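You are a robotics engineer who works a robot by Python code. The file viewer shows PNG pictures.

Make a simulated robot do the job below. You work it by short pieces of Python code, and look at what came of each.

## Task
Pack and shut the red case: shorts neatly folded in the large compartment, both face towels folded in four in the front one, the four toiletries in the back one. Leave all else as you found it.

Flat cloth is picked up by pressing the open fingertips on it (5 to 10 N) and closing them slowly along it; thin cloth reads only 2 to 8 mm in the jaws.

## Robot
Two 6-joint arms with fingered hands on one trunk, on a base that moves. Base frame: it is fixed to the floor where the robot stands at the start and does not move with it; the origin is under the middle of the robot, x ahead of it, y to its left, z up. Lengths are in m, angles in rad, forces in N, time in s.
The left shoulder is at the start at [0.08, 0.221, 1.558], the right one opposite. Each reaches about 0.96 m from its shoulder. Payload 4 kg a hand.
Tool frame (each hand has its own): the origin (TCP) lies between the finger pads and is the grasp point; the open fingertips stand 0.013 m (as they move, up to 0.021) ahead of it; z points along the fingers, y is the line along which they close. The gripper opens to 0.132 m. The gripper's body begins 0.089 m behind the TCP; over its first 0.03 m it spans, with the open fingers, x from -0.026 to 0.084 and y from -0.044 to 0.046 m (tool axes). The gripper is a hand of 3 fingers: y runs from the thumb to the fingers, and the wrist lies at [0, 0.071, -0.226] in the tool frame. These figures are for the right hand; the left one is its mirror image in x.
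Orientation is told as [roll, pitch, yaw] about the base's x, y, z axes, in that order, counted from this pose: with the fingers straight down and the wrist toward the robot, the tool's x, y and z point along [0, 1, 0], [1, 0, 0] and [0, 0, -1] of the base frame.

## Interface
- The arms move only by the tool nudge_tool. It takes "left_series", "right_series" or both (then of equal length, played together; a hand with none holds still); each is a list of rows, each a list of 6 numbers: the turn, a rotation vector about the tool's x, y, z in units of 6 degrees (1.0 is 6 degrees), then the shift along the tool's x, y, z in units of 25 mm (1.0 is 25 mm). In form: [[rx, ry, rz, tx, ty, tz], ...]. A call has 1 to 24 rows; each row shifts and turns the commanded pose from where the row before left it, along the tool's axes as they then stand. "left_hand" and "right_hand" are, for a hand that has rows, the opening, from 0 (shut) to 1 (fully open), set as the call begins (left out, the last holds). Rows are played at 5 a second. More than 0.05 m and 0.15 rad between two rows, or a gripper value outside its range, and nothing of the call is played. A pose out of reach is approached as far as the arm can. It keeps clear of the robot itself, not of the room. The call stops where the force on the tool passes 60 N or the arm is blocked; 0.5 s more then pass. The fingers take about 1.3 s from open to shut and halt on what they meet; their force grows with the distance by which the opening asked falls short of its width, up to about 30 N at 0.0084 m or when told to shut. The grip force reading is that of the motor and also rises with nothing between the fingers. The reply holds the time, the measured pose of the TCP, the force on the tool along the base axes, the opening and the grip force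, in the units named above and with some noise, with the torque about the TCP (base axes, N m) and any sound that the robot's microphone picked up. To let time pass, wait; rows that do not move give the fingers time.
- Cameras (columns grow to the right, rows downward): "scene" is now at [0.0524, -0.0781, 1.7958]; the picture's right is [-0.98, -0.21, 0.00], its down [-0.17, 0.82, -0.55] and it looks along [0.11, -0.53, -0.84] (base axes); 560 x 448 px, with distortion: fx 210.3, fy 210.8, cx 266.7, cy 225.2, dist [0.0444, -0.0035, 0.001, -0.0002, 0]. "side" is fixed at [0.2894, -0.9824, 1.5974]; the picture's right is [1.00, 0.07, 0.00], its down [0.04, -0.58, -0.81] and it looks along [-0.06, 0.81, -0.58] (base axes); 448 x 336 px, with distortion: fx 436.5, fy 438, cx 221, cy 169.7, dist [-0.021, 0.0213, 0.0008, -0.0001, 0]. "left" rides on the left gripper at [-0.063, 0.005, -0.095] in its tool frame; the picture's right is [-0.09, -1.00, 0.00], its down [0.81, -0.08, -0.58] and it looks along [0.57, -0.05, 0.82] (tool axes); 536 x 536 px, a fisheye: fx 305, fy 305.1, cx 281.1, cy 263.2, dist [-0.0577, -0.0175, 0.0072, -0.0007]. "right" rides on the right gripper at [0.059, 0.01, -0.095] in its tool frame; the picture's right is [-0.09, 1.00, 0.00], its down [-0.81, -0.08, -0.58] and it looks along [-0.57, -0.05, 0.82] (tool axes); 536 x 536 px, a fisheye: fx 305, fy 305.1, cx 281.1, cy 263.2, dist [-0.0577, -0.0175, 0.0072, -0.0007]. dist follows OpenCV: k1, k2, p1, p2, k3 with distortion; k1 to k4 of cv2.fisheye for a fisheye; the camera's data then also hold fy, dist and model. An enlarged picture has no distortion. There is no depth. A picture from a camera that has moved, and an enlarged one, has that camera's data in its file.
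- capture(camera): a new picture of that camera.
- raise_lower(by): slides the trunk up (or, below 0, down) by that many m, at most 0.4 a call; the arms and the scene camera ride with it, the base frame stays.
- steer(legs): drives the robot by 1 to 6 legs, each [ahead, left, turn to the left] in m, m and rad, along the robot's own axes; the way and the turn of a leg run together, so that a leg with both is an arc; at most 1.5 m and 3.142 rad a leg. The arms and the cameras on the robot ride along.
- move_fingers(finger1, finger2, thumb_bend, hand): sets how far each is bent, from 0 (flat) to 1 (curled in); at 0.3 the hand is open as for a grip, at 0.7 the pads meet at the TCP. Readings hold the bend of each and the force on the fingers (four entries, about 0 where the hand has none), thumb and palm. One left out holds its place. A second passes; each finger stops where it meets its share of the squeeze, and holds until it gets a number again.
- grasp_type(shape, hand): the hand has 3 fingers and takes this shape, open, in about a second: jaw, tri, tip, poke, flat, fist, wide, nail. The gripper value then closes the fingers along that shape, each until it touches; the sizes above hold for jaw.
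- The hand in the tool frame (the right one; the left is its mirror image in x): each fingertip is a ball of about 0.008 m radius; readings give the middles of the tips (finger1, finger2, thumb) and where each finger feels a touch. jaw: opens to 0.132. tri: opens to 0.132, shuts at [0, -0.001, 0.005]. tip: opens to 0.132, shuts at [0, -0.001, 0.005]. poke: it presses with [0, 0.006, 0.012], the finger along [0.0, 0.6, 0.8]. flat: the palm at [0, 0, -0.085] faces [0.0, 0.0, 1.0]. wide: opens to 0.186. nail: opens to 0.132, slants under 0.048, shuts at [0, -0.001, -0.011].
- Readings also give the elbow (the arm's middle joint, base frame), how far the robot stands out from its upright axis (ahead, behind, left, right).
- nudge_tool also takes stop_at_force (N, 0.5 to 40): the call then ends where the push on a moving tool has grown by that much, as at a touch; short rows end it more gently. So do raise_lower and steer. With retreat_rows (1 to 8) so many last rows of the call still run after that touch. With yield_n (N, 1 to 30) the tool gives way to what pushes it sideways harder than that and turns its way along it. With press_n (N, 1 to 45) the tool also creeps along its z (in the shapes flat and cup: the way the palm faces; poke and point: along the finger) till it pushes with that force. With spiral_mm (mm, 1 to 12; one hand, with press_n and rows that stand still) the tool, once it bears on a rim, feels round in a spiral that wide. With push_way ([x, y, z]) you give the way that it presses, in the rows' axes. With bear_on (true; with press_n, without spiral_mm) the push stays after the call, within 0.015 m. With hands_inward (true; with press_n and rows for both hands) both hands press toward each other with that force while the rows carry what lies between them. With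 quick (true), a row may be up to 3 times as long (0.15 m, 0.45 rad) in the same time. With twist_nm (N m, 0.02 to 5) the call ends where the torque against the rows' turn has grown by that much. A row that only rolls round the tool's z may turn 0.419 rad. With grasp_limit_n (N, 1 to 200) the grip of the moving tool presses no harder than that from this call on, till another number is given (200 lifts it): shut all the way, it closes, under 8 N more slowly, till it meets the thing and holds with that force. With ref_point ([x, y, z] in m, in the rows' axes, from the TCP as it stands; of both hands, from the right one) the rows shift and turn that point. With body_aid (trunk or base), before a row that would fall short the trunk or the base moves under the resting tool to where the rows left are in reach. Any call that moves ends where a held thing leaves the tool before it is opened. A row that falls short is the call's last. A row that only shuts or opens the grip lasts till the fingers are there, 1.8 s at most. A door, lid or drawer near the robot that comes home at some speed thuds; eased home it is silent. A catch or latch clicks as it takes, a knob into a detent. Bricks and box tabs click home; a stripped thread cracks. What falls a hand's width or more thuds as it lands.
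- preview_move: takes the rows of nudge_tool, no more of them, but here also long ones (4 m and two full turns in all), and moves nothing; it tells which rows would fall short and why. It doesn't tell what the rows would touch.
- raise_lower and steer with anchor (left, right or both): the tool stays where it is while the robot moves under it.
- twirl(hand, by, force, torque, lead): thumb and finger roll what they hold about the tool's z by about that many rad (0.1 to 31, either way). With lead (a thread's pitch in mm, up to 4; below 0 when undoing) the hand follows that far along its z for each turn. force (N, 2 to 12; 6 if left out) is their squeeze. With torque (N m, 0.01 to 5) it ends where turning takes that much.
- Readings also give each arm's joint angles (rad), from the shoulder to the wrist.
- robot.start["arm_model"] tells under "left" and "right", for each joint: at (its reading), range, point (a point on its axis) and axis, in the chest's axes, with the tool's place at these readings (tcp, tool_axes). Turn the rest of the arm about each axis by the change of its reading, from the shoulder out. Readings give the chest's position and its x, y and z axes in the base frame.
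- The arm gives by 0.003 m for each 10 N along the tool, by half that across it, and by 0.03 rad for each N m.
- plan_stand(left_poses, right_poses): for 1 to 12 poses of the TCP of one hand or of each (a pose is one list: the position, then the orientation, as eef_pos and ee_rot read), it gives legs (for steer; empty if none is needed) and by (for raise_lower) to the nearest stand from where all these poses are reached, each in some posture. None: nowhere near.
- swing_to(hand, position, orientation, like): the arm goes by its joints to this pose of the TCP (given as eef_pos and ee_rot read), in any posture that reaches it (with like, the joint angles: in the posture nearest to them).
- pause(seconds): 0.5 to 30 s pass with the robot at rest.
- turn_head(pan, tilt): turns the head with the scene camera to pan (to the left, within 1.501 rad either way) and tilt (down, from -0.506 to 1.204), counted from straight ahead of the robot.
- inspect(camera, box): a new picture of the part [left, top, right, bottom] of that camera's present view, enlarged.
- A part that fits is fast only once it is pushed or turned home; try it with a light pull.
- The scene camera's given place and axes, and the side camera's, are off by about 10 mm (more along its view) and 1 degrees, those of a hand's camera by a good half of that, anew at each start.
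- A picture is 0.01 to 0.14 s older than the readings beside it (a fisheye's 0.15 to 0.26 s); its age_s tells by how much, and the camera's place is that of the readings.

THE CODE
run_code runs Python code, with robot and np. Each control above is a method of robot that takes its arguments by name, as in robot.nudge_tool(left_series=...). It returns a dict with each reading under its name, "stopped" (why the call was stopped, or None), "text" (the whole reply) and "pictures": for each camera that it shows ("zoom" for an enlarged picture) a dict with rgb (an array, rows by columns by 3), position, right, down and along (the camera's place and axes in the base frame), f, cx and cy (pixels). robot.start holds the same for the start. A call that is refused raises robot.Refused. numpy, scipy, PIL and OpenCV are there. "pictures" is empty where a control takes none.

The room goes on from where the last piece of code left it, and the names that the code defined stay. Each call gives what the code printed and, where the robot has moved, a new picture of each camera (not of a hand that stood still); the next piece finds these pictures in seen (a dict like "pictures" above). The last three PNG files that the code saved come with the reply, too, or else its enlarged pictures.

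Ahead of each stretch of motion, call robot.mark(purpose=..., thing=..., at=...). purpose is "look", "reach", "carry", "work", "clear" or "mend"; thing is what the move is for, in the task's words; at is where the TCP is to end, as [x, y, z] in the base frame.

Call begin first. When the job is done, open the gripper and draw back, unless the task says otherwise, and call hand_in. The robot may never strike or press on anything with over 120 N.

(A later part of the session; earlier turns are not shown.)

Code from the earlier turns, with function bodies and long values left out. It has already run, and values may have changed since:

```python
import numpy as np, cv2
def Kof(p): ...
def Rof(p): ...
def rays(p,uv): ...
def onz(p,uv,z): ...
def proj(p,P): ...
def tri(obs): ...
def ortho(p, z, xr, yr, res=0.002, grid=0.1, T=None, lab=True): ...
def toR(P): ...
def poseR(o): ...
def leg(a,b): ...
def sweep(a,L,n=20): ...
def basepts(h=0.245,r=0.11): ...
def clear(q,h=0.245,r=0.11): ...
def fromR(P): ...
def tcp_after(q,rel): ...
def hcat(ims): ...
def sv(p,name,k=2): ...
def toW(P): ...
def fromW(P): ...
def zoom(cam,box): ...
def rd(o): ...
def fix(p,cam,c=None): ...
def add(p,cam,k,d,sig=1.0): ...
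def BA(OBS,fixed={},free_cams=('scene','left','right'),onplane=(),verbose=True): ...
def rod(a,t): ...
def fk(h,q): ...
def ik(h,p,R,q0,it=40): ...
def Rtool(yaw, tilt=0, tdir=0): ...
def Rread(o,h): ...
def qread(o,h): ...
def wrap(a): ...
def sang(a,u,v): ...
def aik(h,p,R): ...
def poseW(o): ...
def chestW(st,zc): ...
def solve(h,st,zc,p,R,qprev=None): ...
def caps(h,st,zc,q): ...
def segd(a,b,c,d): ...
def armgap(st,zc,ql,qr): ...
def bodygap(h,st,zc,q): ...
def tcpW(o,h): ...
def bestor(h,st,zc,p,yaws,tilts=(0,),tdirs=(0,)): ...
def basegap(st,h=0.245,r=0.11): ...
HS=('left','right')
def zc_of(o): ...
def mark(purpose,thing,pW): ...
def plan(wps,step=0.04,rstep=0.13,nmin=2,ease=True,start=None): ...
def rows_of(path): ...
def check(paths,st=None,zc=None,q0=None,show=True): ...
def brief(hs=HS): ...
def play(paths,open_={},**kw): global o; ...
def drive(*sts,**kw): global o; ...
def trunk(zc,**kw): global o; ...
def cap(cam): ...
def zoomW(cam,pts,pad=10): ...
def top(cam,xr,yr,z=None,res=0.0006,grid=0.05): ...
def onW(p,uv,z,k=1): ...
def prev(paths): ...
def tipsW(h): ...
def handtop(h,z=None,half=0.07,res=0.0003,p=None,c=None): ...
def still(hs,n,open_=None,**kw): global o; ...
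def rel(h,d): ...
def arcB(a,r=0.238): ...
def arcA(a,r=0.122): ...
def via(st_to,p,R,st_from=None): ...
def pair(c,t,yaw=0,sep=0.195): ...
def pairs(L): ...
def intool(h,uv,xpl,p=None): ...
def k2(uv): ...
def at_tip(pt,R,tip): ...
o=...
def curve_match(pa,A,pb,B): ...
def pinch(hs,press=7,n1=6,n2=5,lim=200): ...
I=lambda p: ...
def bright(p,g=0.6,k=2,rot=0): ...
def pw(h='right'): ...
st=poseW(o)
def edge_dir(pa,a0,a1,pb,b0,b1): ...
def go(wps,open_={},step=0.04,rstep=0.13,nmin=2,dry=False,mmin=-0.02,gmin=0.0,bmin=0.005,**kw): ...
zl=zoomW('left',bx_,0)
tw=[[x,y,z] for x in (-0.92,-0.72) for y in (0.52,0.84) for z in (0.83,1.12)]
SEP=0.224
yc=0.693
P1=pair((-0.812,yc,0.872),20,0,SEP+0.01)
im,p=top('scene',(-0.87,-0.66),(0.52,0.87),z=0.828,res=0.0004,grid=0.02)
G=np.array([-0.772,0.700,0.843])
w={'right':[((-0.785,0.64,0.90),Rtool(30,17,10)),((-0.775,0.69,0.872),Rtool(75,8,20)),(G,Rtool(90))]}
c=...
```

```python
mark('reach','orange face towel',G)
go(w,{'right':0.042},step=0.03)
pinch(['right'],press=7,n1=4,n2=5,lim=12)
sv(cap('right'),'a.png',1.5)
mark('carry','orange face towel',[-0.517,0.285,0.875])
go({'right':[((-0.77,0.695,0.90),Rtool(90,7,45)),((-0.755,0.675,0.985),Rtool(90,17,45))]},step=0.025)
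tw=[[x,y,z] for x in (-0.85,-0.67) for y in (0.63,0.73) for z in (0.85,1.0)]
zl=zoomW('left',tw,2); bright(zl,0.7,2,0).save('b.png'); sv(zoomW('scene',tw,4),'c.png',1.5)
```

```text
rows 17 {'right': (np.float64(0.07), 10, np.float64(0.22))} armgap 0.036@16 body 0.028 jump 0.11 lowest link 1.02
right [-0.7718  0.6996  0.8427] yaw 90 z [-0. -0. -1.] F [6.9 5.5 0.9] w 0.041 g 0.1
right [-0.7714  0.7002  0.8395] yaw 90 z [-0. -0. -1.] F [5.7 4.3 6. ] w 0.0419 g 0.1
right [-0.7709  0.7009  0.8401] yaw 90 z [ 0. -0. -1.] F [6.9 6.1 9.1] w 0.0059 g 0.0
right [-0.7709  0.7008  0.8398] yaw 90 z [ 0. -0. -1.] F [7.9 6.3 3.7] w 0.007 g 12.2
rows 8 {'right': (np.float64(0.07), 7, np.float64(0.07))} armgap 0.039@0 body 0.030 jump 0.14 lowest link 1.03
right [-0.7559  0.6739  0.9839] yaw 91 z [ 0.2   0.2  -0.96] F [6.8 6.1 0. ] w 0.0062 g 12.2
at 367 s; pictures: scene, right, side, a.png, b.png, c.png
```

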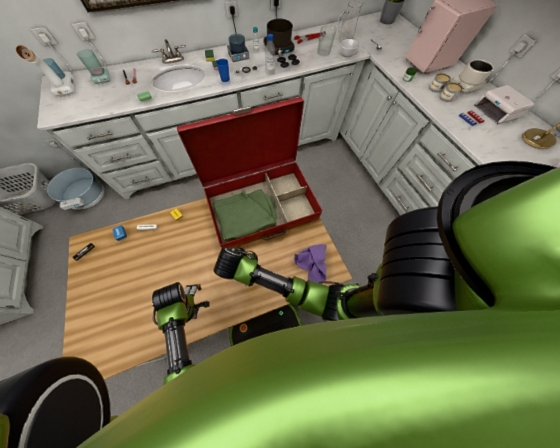

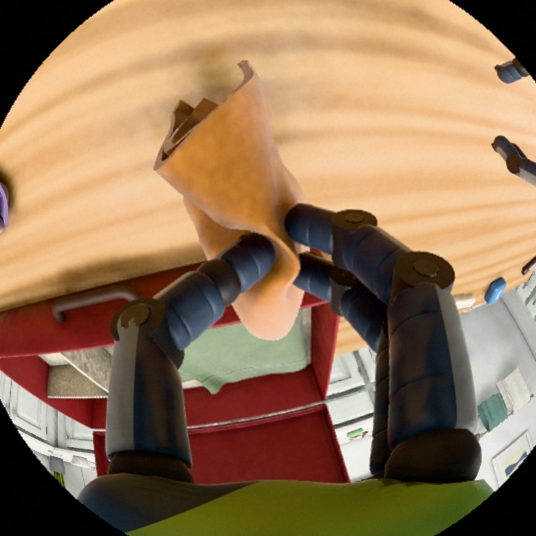

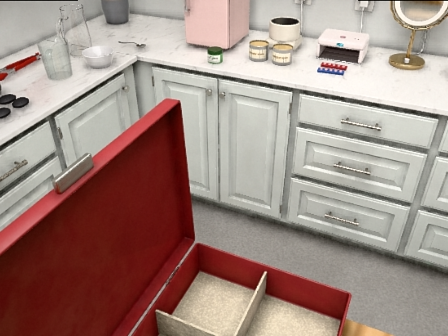

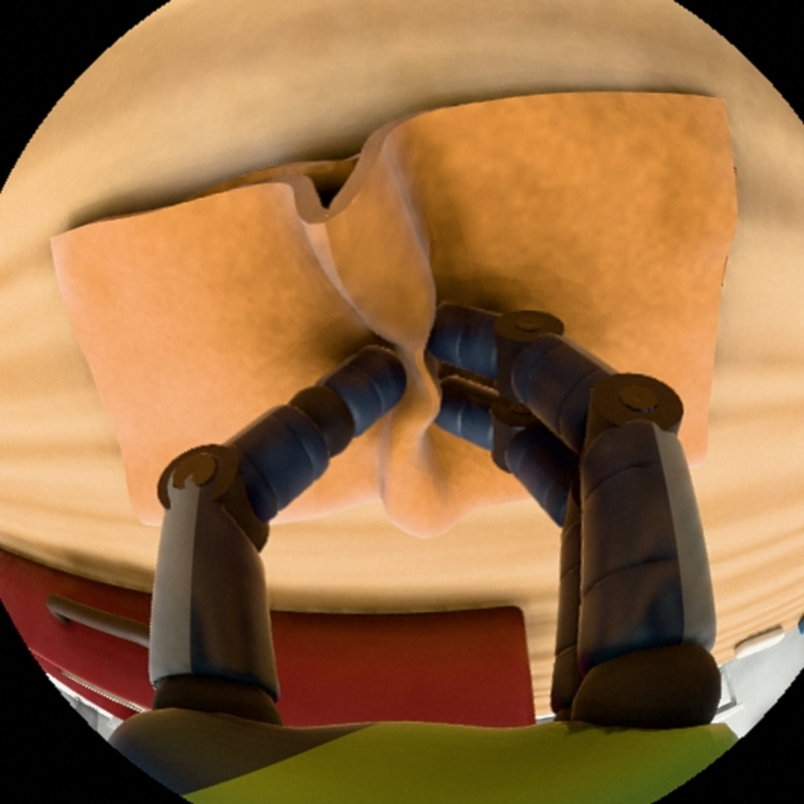

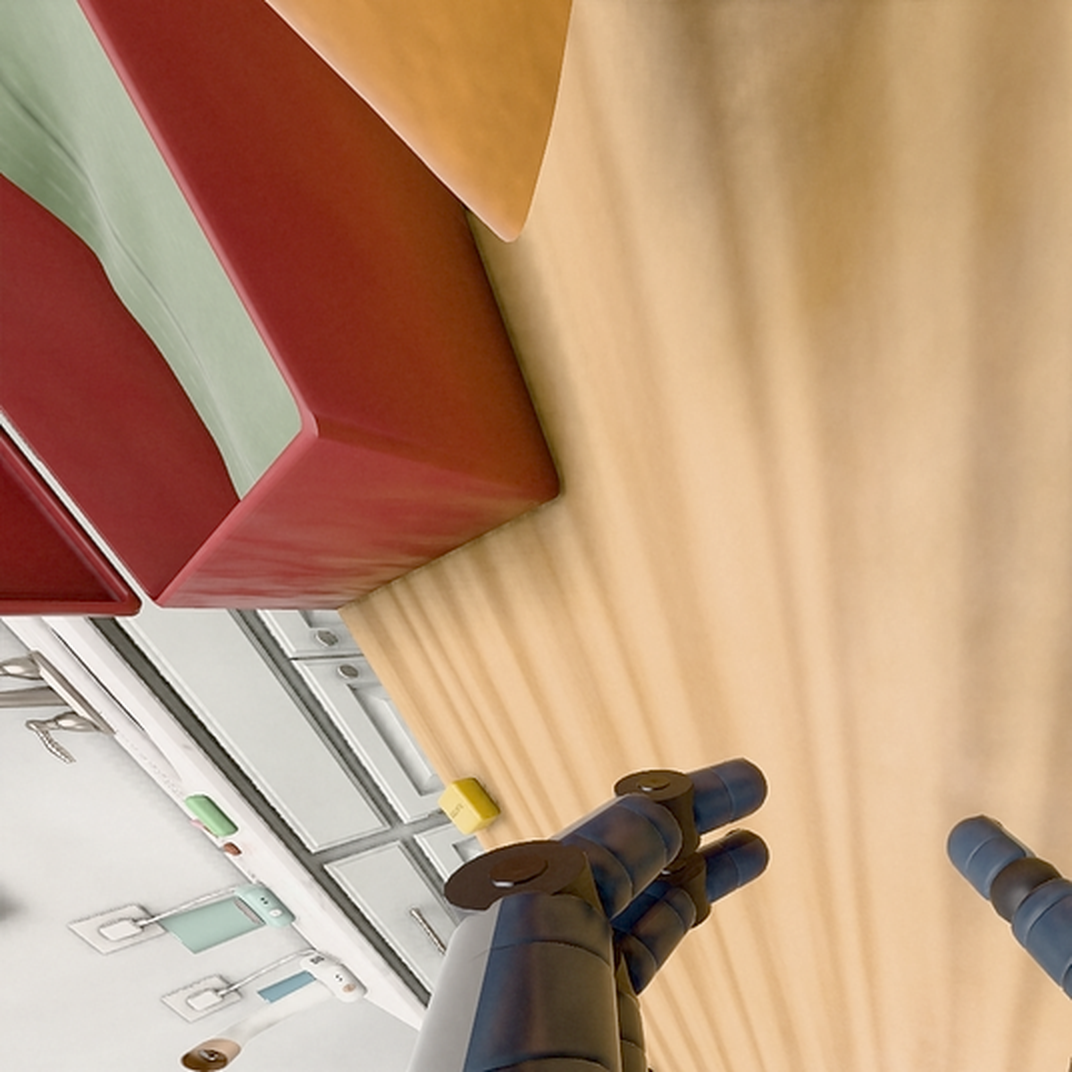

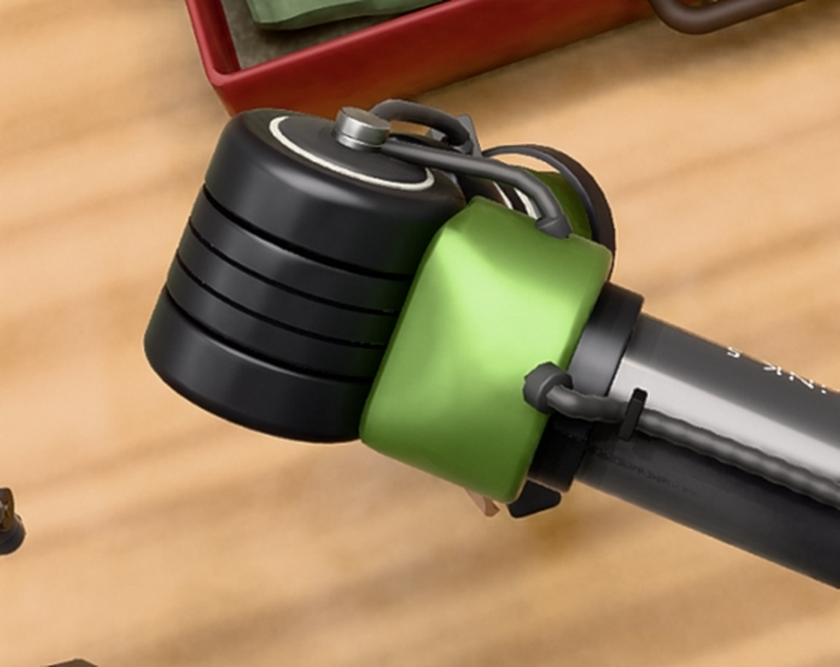

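```python
brief()
zr=fix(zoom('right',[130,40,320,230]),'right'); bright(zr,0.75,2).save('a.png')
print(toW(zr['position']))
```

```text
left [-0.8004  0.8807  0.9201] yaw -14 z [ 0.38 -0.14 -0.91] F [-1.3 -1.   0. ] w 0.0525 g 0.1
right [-0.7559  0.6739  0.9839] yaw 91 z [ 0.2   0.2  -0.96] F [6.8 6.1 0. ] w 0.0062 g 12.2
[[-0.8405  0.6631  1.064 ]]
at 367 s; pictures: a.png
```

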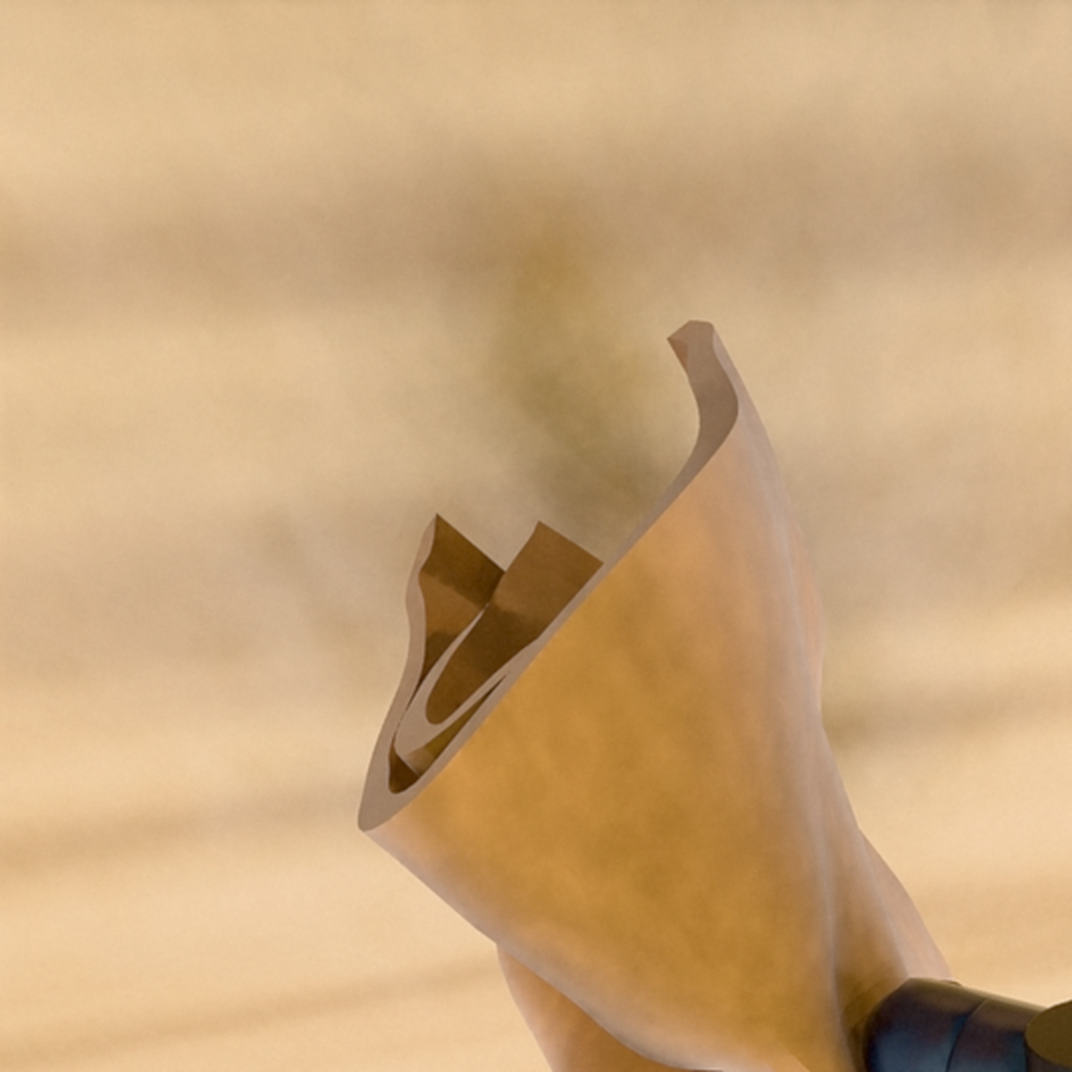

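```python
XC=-0.515
w={'right':[((-0.70,0.62,1.04),Rtool(88,18,25)),((-0.57,0.53,1.04),Rtool(85,10,0)),((XC,0.475,1.005),Rtool(83,5,-20)),((XC,0.435,0.975),Rtool(83,5,-30)),((XC,0.39,0.955),Rtool(83,5,-40)),((XC,0.345,0.928),Rtool(83,7,-55))]}
go(w,step=0.025)
sv(cap('right'),'a.png',2)
sv(zoomW('scene',[[-0.62,0.2,0.82],[-0.42,0.48,0.92],[-0.62,0.48,0.92],[-0.42,0.2,0.82]],4),'c.png',1.5)
```

```text
rows 22 {'right': (np.float64(0.0), 3, np.float64(0.24))} armgap 0.112@0 body 0.042 jump 0.11 lowest link 1.10
right [-0.5146  0.3451  0.9275] yaw 83 z [ 0.07 -0.09 -0.99] F [7.  5.2 0.4] w 0.0061 g 12.1
at 372 s; pictures: scene, right, side, a.png, c.png
```

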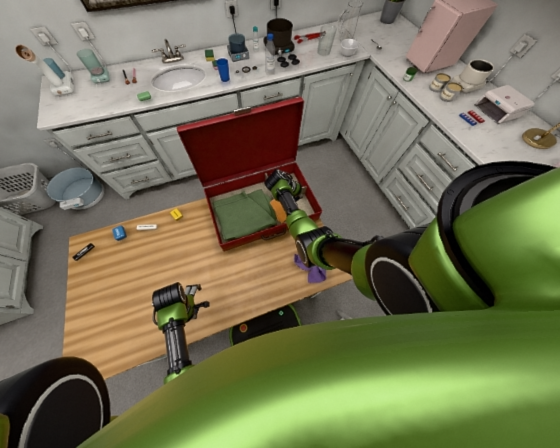

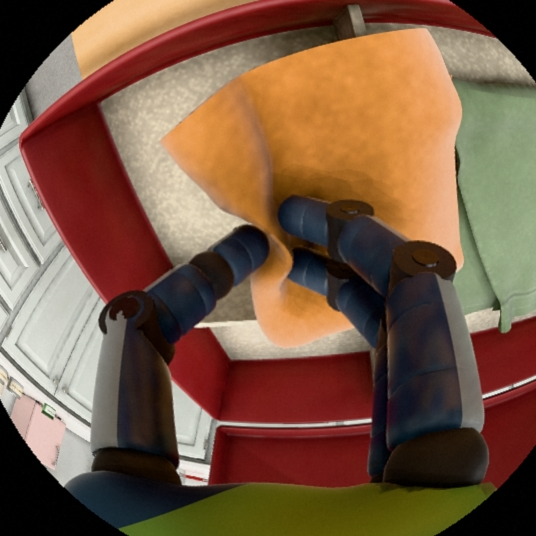

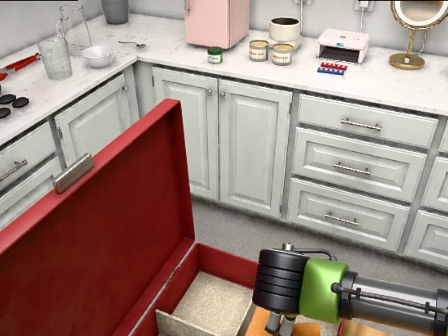

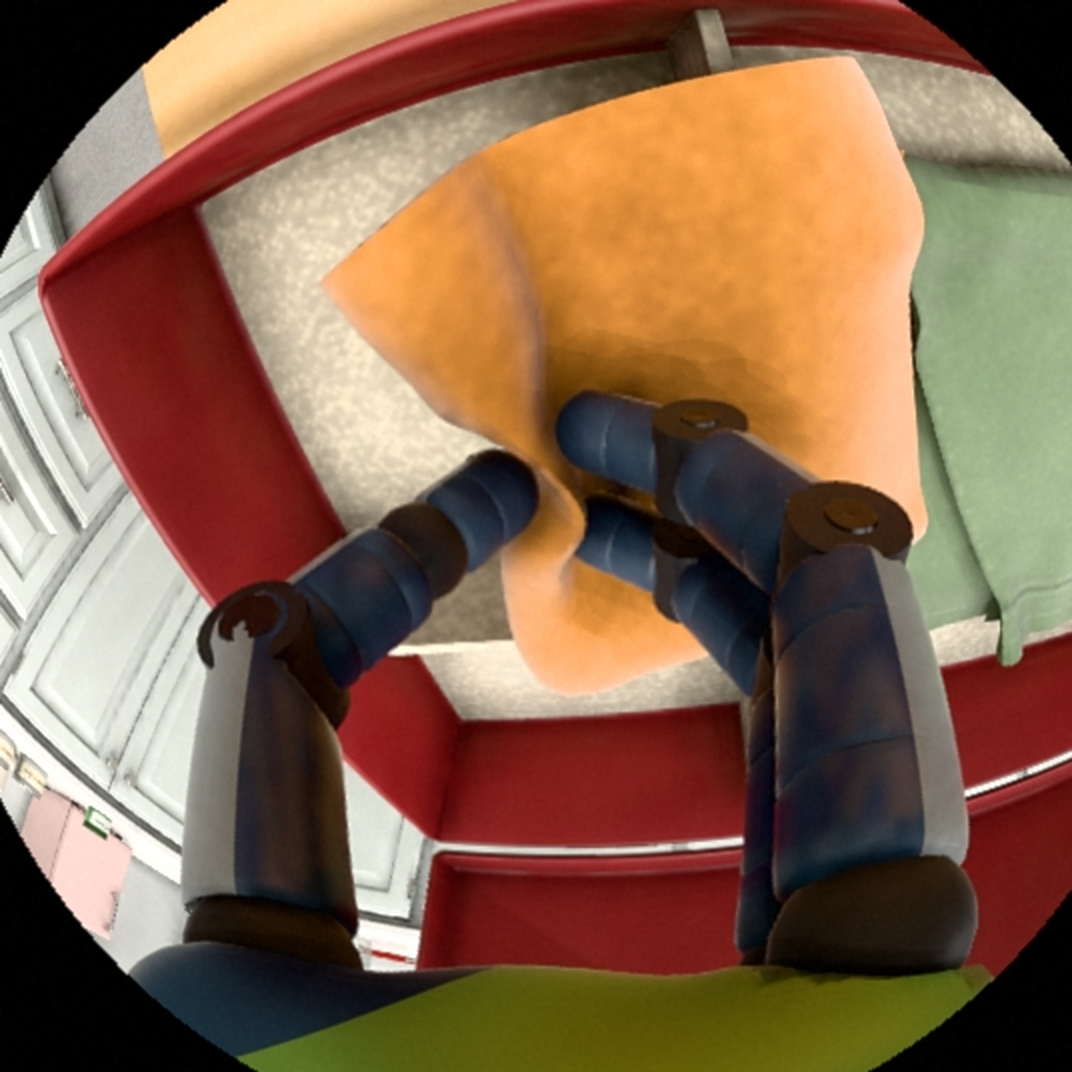

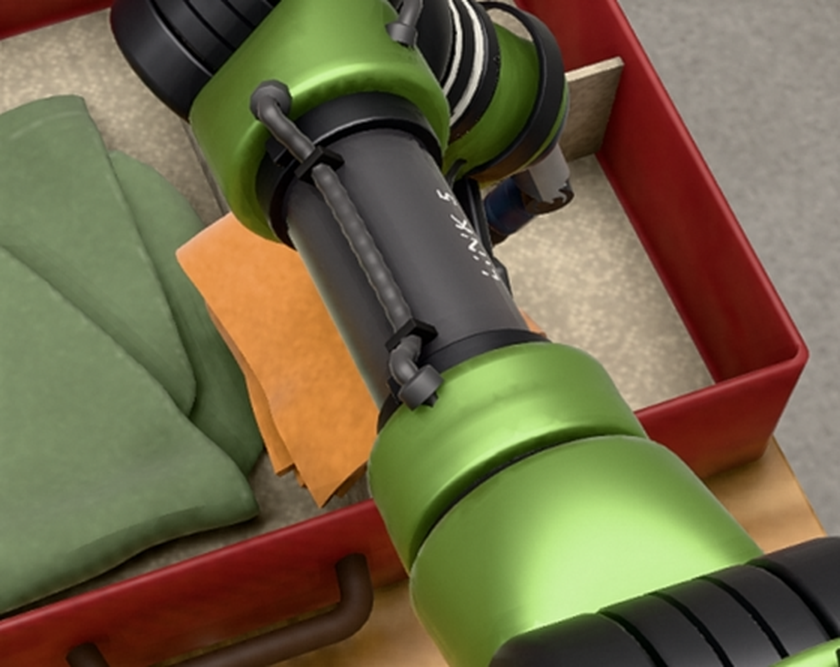

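```python
im,p=top('right',(-0.62,-0.42),(0.24,0.47),z=0.90,res=0.0003,grid=0.02); im.save('b.png')
XC=-0.518; RD_=Rtool(85,11,-70)
go({'right':[((XC,0.31,0.90),Rtool(84,9,-65)),((XC,0.284,0.876),RD_)]},step=0.015)
sv(cap('right'),'a.png',2)
sv(zoomW('scene',[[-0.62,0.2,0.82],[-0.42,0.48,0.92],[-0.62,0.48,0.92],[-0.42,0.2,0.82]],4),'c.png',1.5)
```

```text
rows 7 {'right': (np.float64(0.04), 6, np.float64(0.04))} armgap 0.318@0 body 0.065 jump 0.08 lowest link 1.04
right [-0.5182  0.2836  0.8767] yaw 84 z [ 0.07 -0.18 -0.98] F [6.8 5.7 0.5] w 0.0061 g 12.0
at 374 s; pictures: scene, right, side, b.png, a.png, c.png
```

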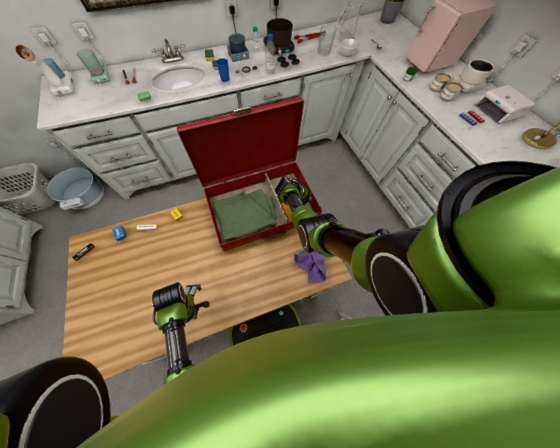

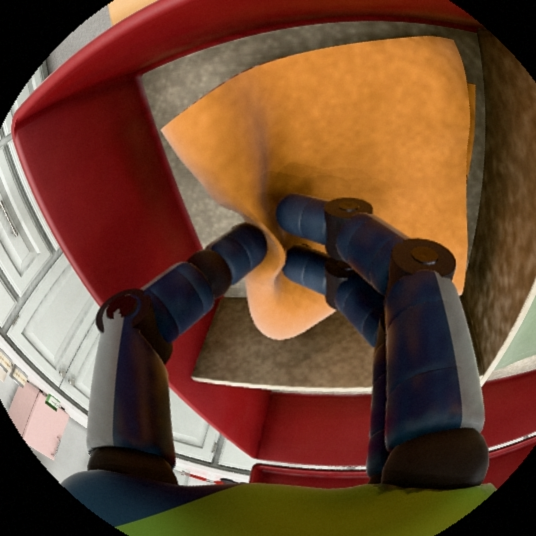

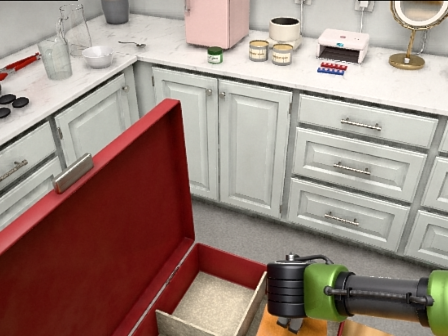

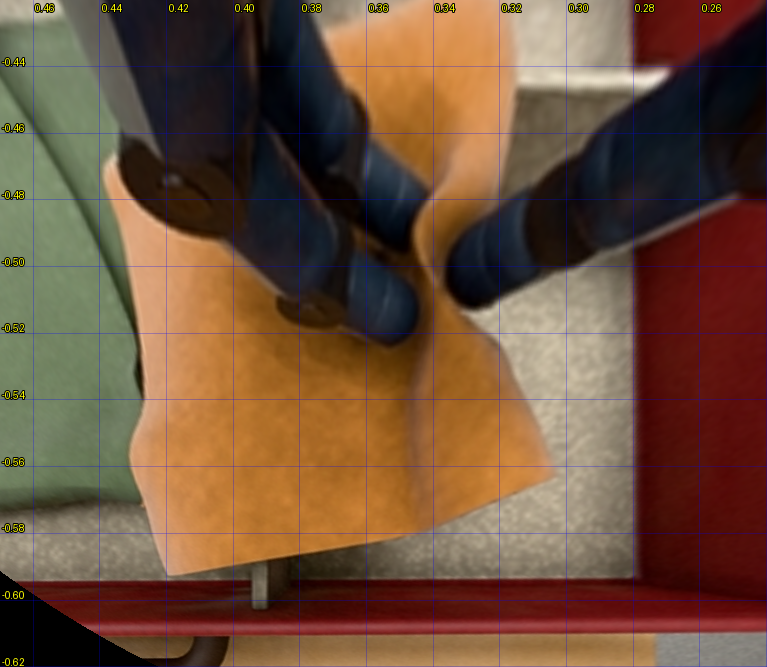

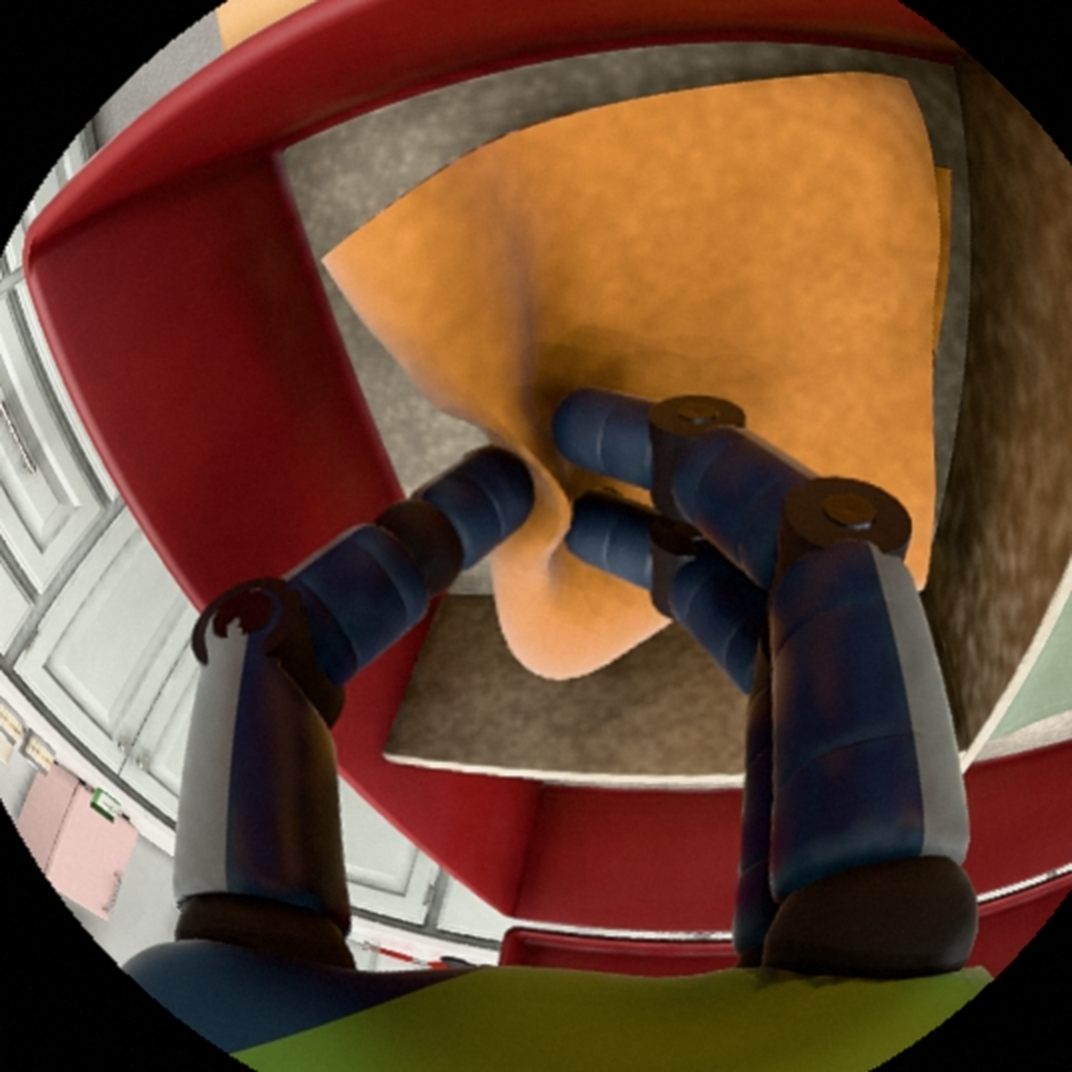

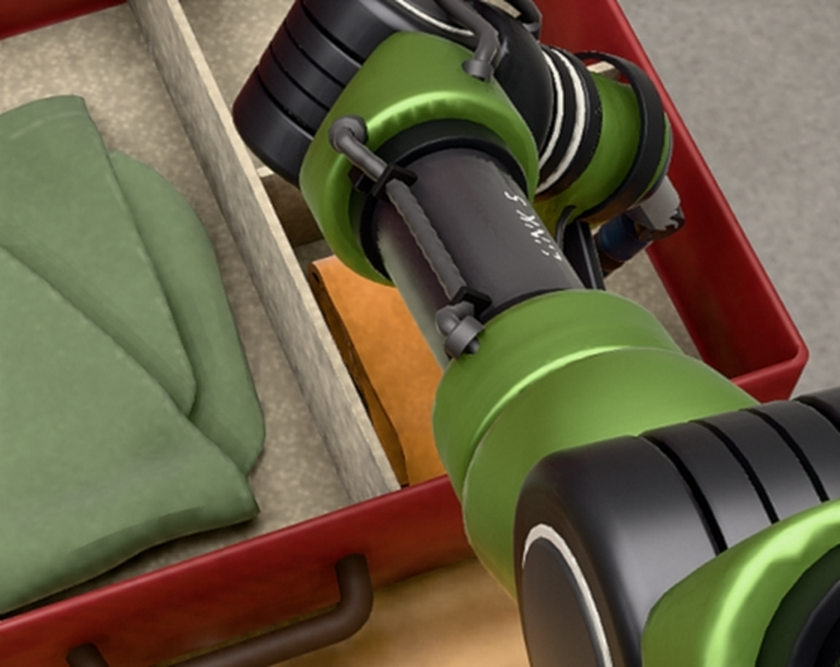

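```python
mark('clear','orange face towel',[-0.57,0.31,0.95])
still(['right'],2,0.04); brief(['right'])
sv(cap('right'),'b.png',1.2)
go({'right':[((XC-0.003,0.284,0.905),RD_),((-0.545,0.295,0.94),Rtool(87,8,-50)),((-0.575,0.305,0.95),Rtool(90,6,-20))]},step=0.025)
im,p=top('right',(-0.62,-0.42),(0.20,0.41),z=0.84,res=0.0003,grid=0.02); im.save('a.png'); print(toW(p['position']))
zr=zoomW('right',[[-0.61,0.23,0.86],[-0.55,0.23,0.86],[-0.61,0.39,0.826],[-0.55,0.39,0.826]],4); bright(zr,0.7,2).save('c.png')
```

```text
right [-0.5182  0.2838  0.8769] yaw 84 z [ 0.07 -0.18 -0.98] F [6.7 5.3 0.7] w 0.0422 g 0.0
rows 6 {'right': (np.float64(0.09), 0, np.float64(0.59))} armgap 0.318@0 body 0.059 jump 0.20 lowest link 1.05
right [-0.5739  0.3048  0.9503] yaw 90 z [ 0.1  -0.04 -0.99] F [7.  5.8 0.1] w 0.0422 g 0.0
[[-0.6449  0.3171  1.0382]]
at 377 s; pictures: scene, right, side, b.png, a.png, c.png
```

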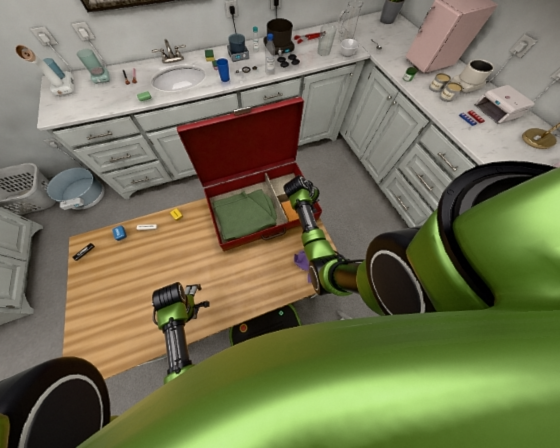

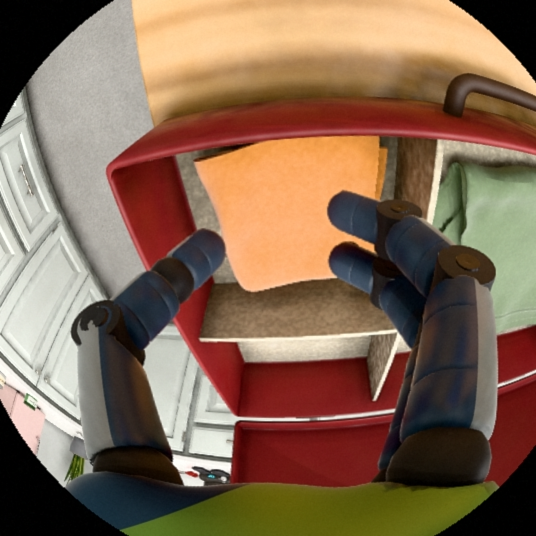

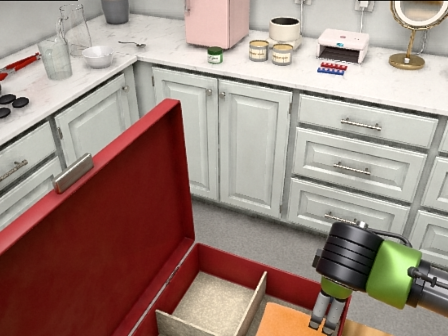

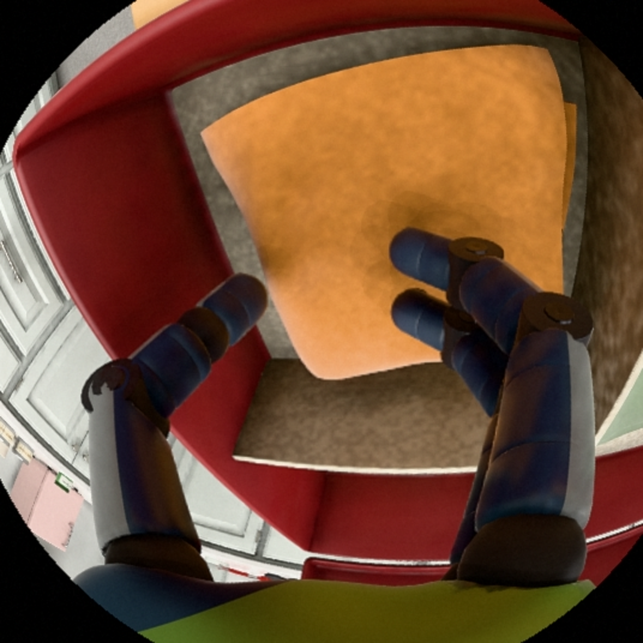

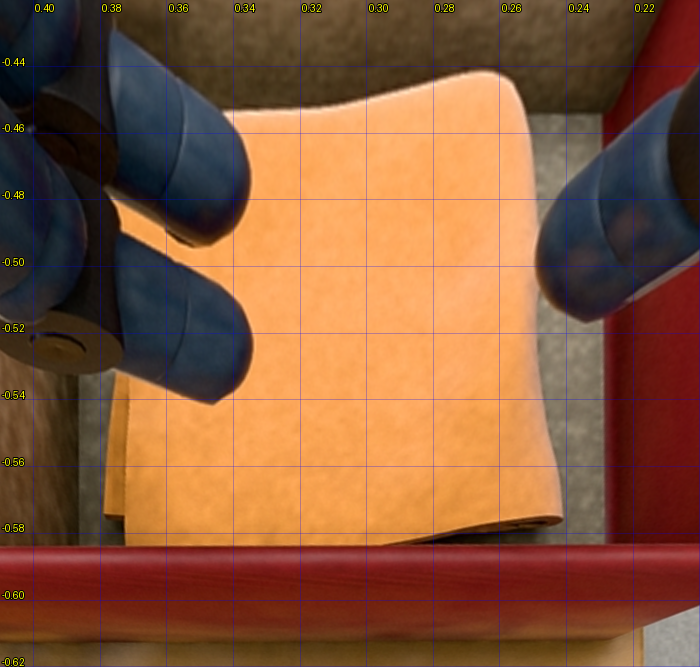

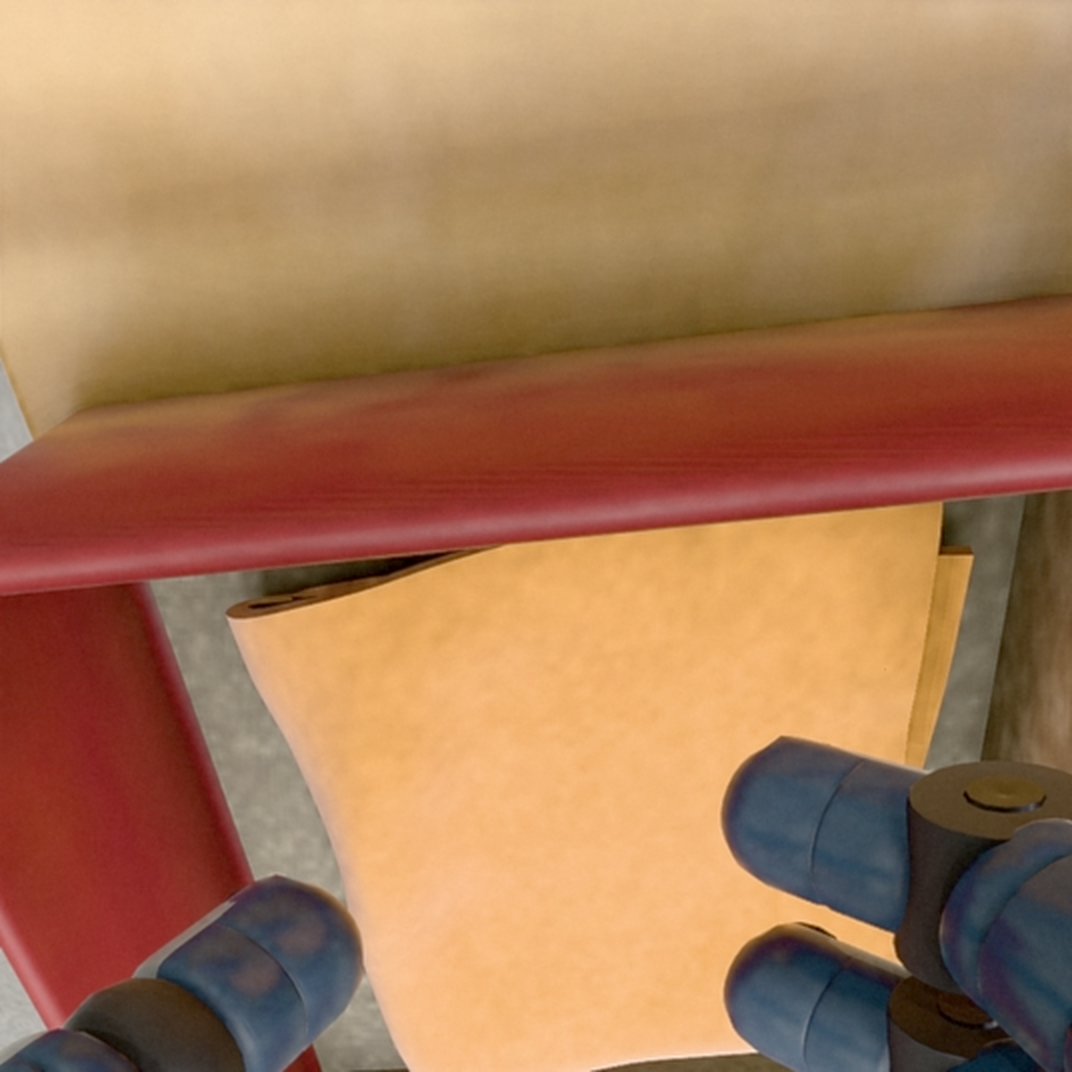

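```python
mark('reach','purple face towel',[-0.745,0.335,0.87])
w={'right':[((-0.65,0.35,0.96),Rtool(75,10,0)),((-0.71,0.40,0.95),Rtool(45,16,-10))]}
c=go(w,dry=True)
q=qread(o,'right')
for yw in (-135,-120,-90,0,30,45,60,90,135):
    out=[]
    for t,td in ((0,0),(15,0),(15,yw),(25,yw)):
        qq,m=solve('right',st,1.585,np.array((-0.75,0.325,0.865)),Rtool(yw,t,td),q); out.append('%.2f/%.3f'%(m,bodygap('right',st,1.585,qq)))
    print(yw,out)
```

```text
rows 8 {'right': (np.float64(0.16), 7, np.float64(0.16))} armgap 0.317@4 body 0.056 jump 0.15 lowest link 1.12
-135 ['0.44/0.045', '-0.47/0.177', '0.74/0.050', '0.69/0.054']
-120 ['0.54/0.050', '0.60/0.038', '0.66/0.050', '0.70/0.053']
-90 ['0.26/0.057', '0.36/0.047', '0.45/0.051', '0.57/0.051']
0 ['0.02/0.060', '0.24/0.053', '0.24/0.053', '0.43/0.041']
30 ['0.16/0.057', '0.40/0.051', '0.37/0.052', '0.52/0.047']
45 ['0.27/0.056', '0.52/0.049', '0.46/0.052', '0.58/0.048']
60 ['0.41/0.055', '0.66/0.038', '0.57/0.052', '0.64/0.050']
90 ['0.73/0.052', '0.78/0.017', '0.74/0.051', '0.69/0.053']
135 ['0.62/0.018', '0.70/-0.018', '0.33/0.050', '0.24/0.056']
at 377 s; pictures: none, as the robot has not moved
```

```python
go({'right':[((-0.65,0.345,0.958),Rtool(75,9,0)),((-0.715,0.375,0.94),Rtool(45,11,-10))]},{'right':0.045},step=0.03)
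pw_=[[x,y,z] for x in (-0.92,-0.71) for y in (0.24,0.44) for z in (0.82,0.87)]
zr=zoomW('right',pw_,2); bright(zr,0.8,2).save('a.png'); print(toW(zr['position']))
zs=zoomW('scene',pw_,2); sv(zs,'b.png',1.5)
im,p=top('right',(-0.92,-0.69),(0.22,0.45),z=0.85,res=0.0003,grid=0.02); im.save('c.png')
```

```text
rows 9 {'right': (np.float64(0.15), 8, np.float64(0.15))} armgap 0.316@8 body 0.055 jump 0.12 lowest link 1.12
right [-0.7158  0.375   0.9408] yaw 45 z [ 0.18 -0.03 -0.98] F [5.6 4.7 1. ] w 0.0458 g 0.0
[[-0.7722  0.4286  1.0253]]
at 379 s; pictures: scene, right, side, a.png, b.png, c.png
```

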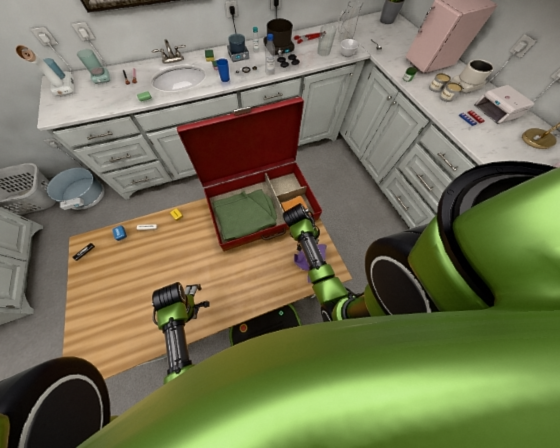

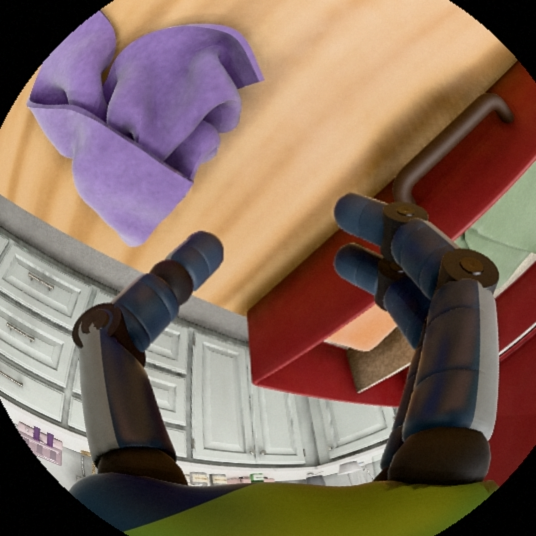

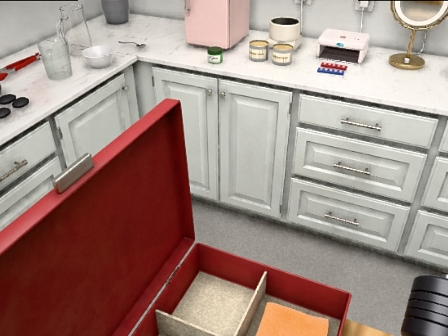

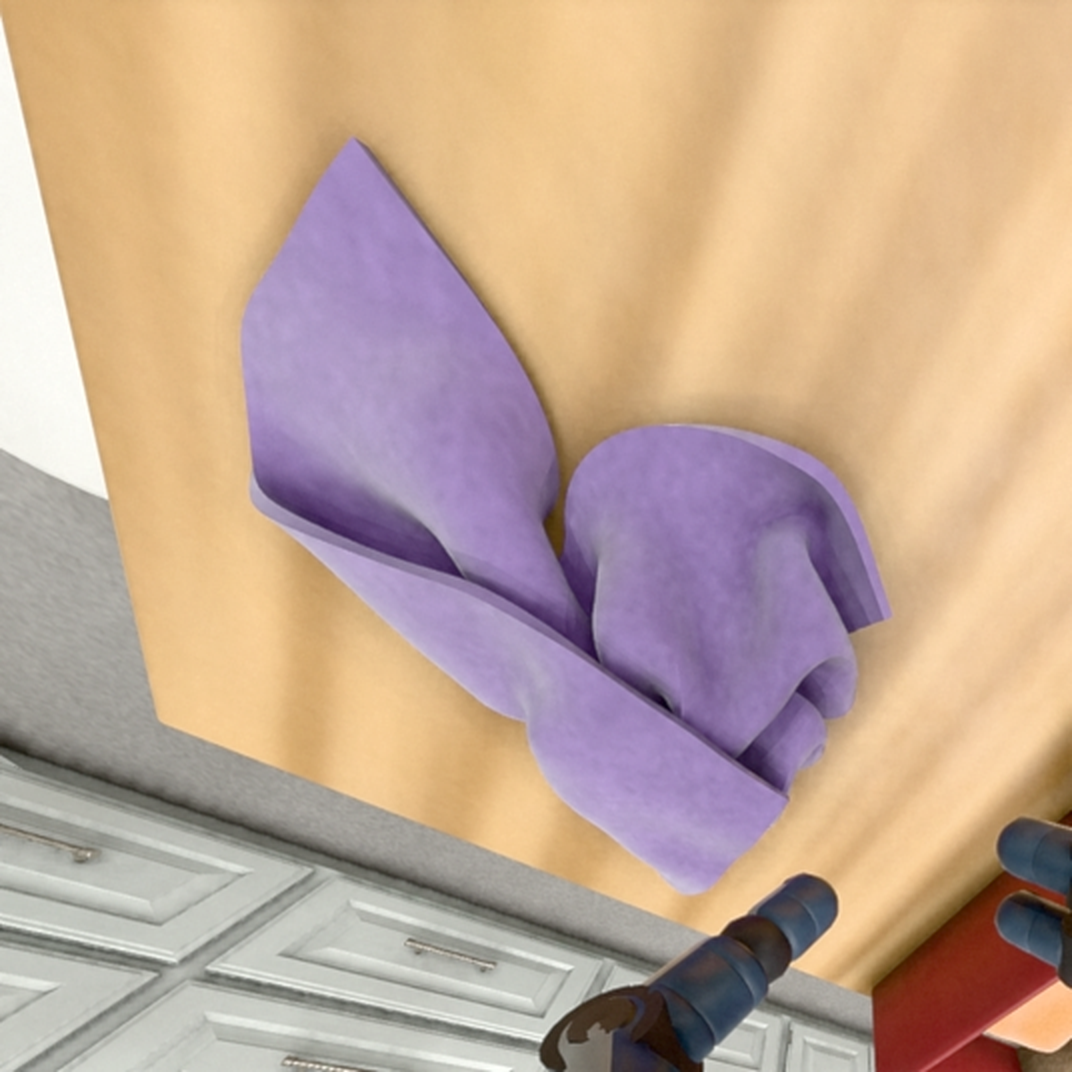

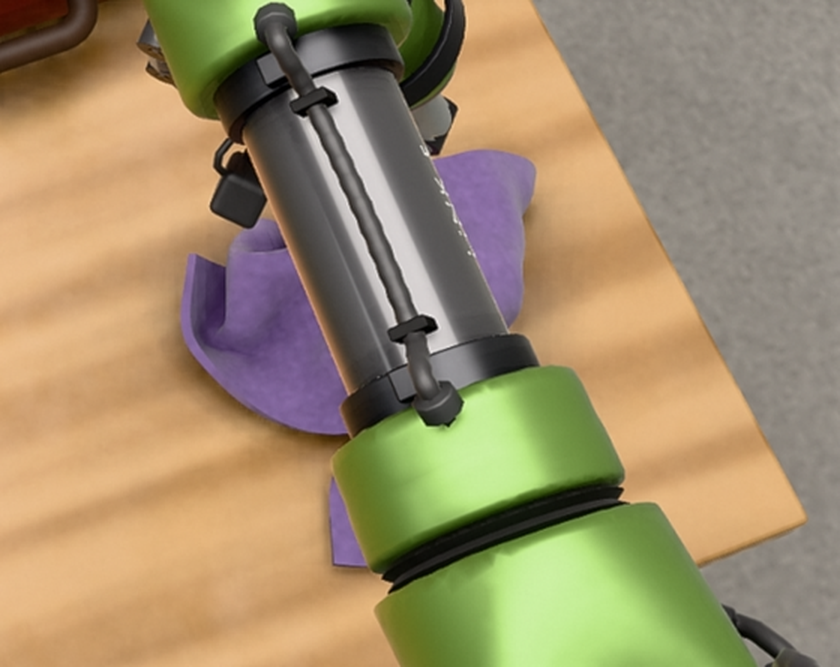

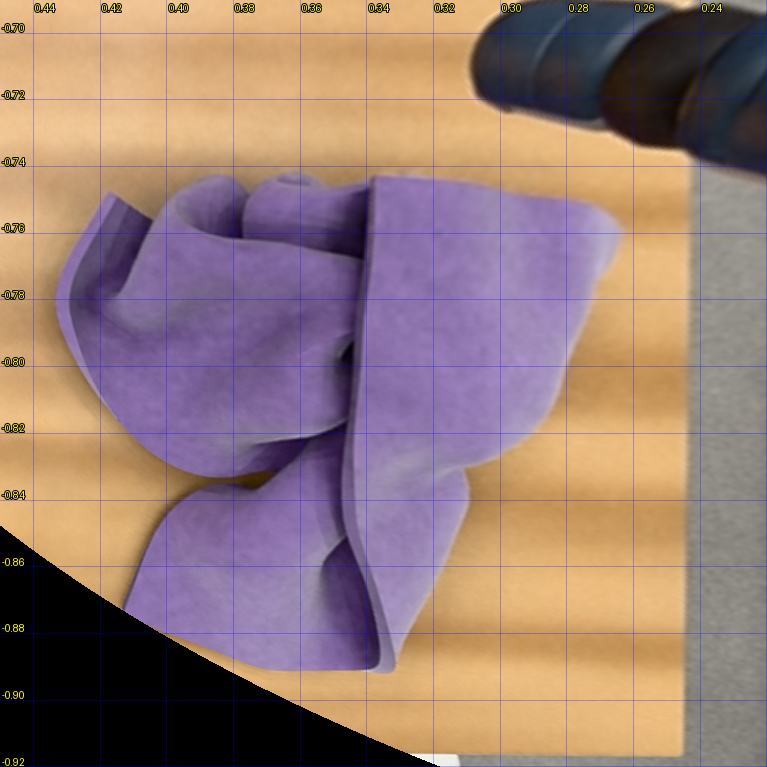

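```python
C3,e=tri([(zr,k2([889,616],2)),(zs,k2([192,255],1.5))]) if False else tri([(zr,(np.array([889,616])+.5)/2-.5),(zs,(np.array([192,255])+.5)/1.5-.5)]); C3=toW(C3)[0]; print(C3,e)
bx_=[C3+np.array([a,b_,c_])*0.03 for a in (-1.5,0.7) for b_ in (-1,1) for c_ in (-1,0.5)]
zr2=zoomW('right',bx_,0); zs2=zoomW('scene',bx_,2); zl2=zoomW('left',bx_,2)
hcat([bright(zr2,0.7,1),bright(zs2,0.7,1),bright(zl2,0.7,1)]).save('a.png')
print(onW(zr,[[889,616],[862,530],[820,468],[850,632]],C3[2],2))
```

```text
[-0.7481  0.4155  0.843 ] [0.0012799045312871652, 0.0012799045312870264]
Traceback (most recent call last):
  File "code152", line 3, in <module>
    zr2=zoomW('right',bx_,0); zs2=zoomW('scene',bx_,2); zl2=zoomW('left',bx_,2)
                                                            ~~~~~^^^^^^^^^^^^^^
ValueError: zero-size array to reduction operation minimum which has no identity
at 379 s; pictures: 600_zoom.png, 602_zoom.png
```

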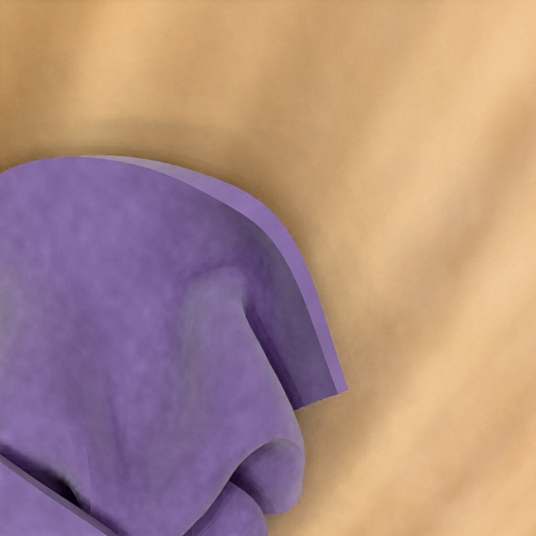

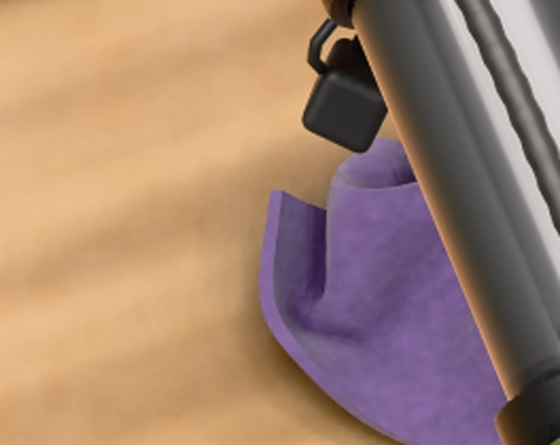

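```python
RP_=Rtool(60,9,-120); G=np.array([-0.7605,0.4315,0.839])
mark('reach','purple face towel',G)
go({'right':[(G+[0.008,-0.002,0.05],Rtool(57,4,-110)),(G+[0.001,0.002,0.018],RP_),(G,RP_)]},{'right':0.024},step=0.022)
print(np.array(tipsW('right')))
bright(fix(zoom('right',[160,140,400,380]),'right'),0.7,2).save('a.png')
```

```text
rows 8 {'right': (np.float64(0.08), 3, np.float64(0.17))} armgap 0.264@6 body 0.055 jump 0.11 lowest link 1.00
right [-0.7608  0.432   0.8388] yaw 60 z [-0.08 -0.13 -0.99] F [5.9 4.9 0.6] w 0.024 g 0.0
[[-0.7625  0.4535  0.8312]
 [-0.7417  0.4412  0.8311]
 [-0.7715  0.4132  0.8374]]
at 382 s; pictures: scene, right, side, a.png
```

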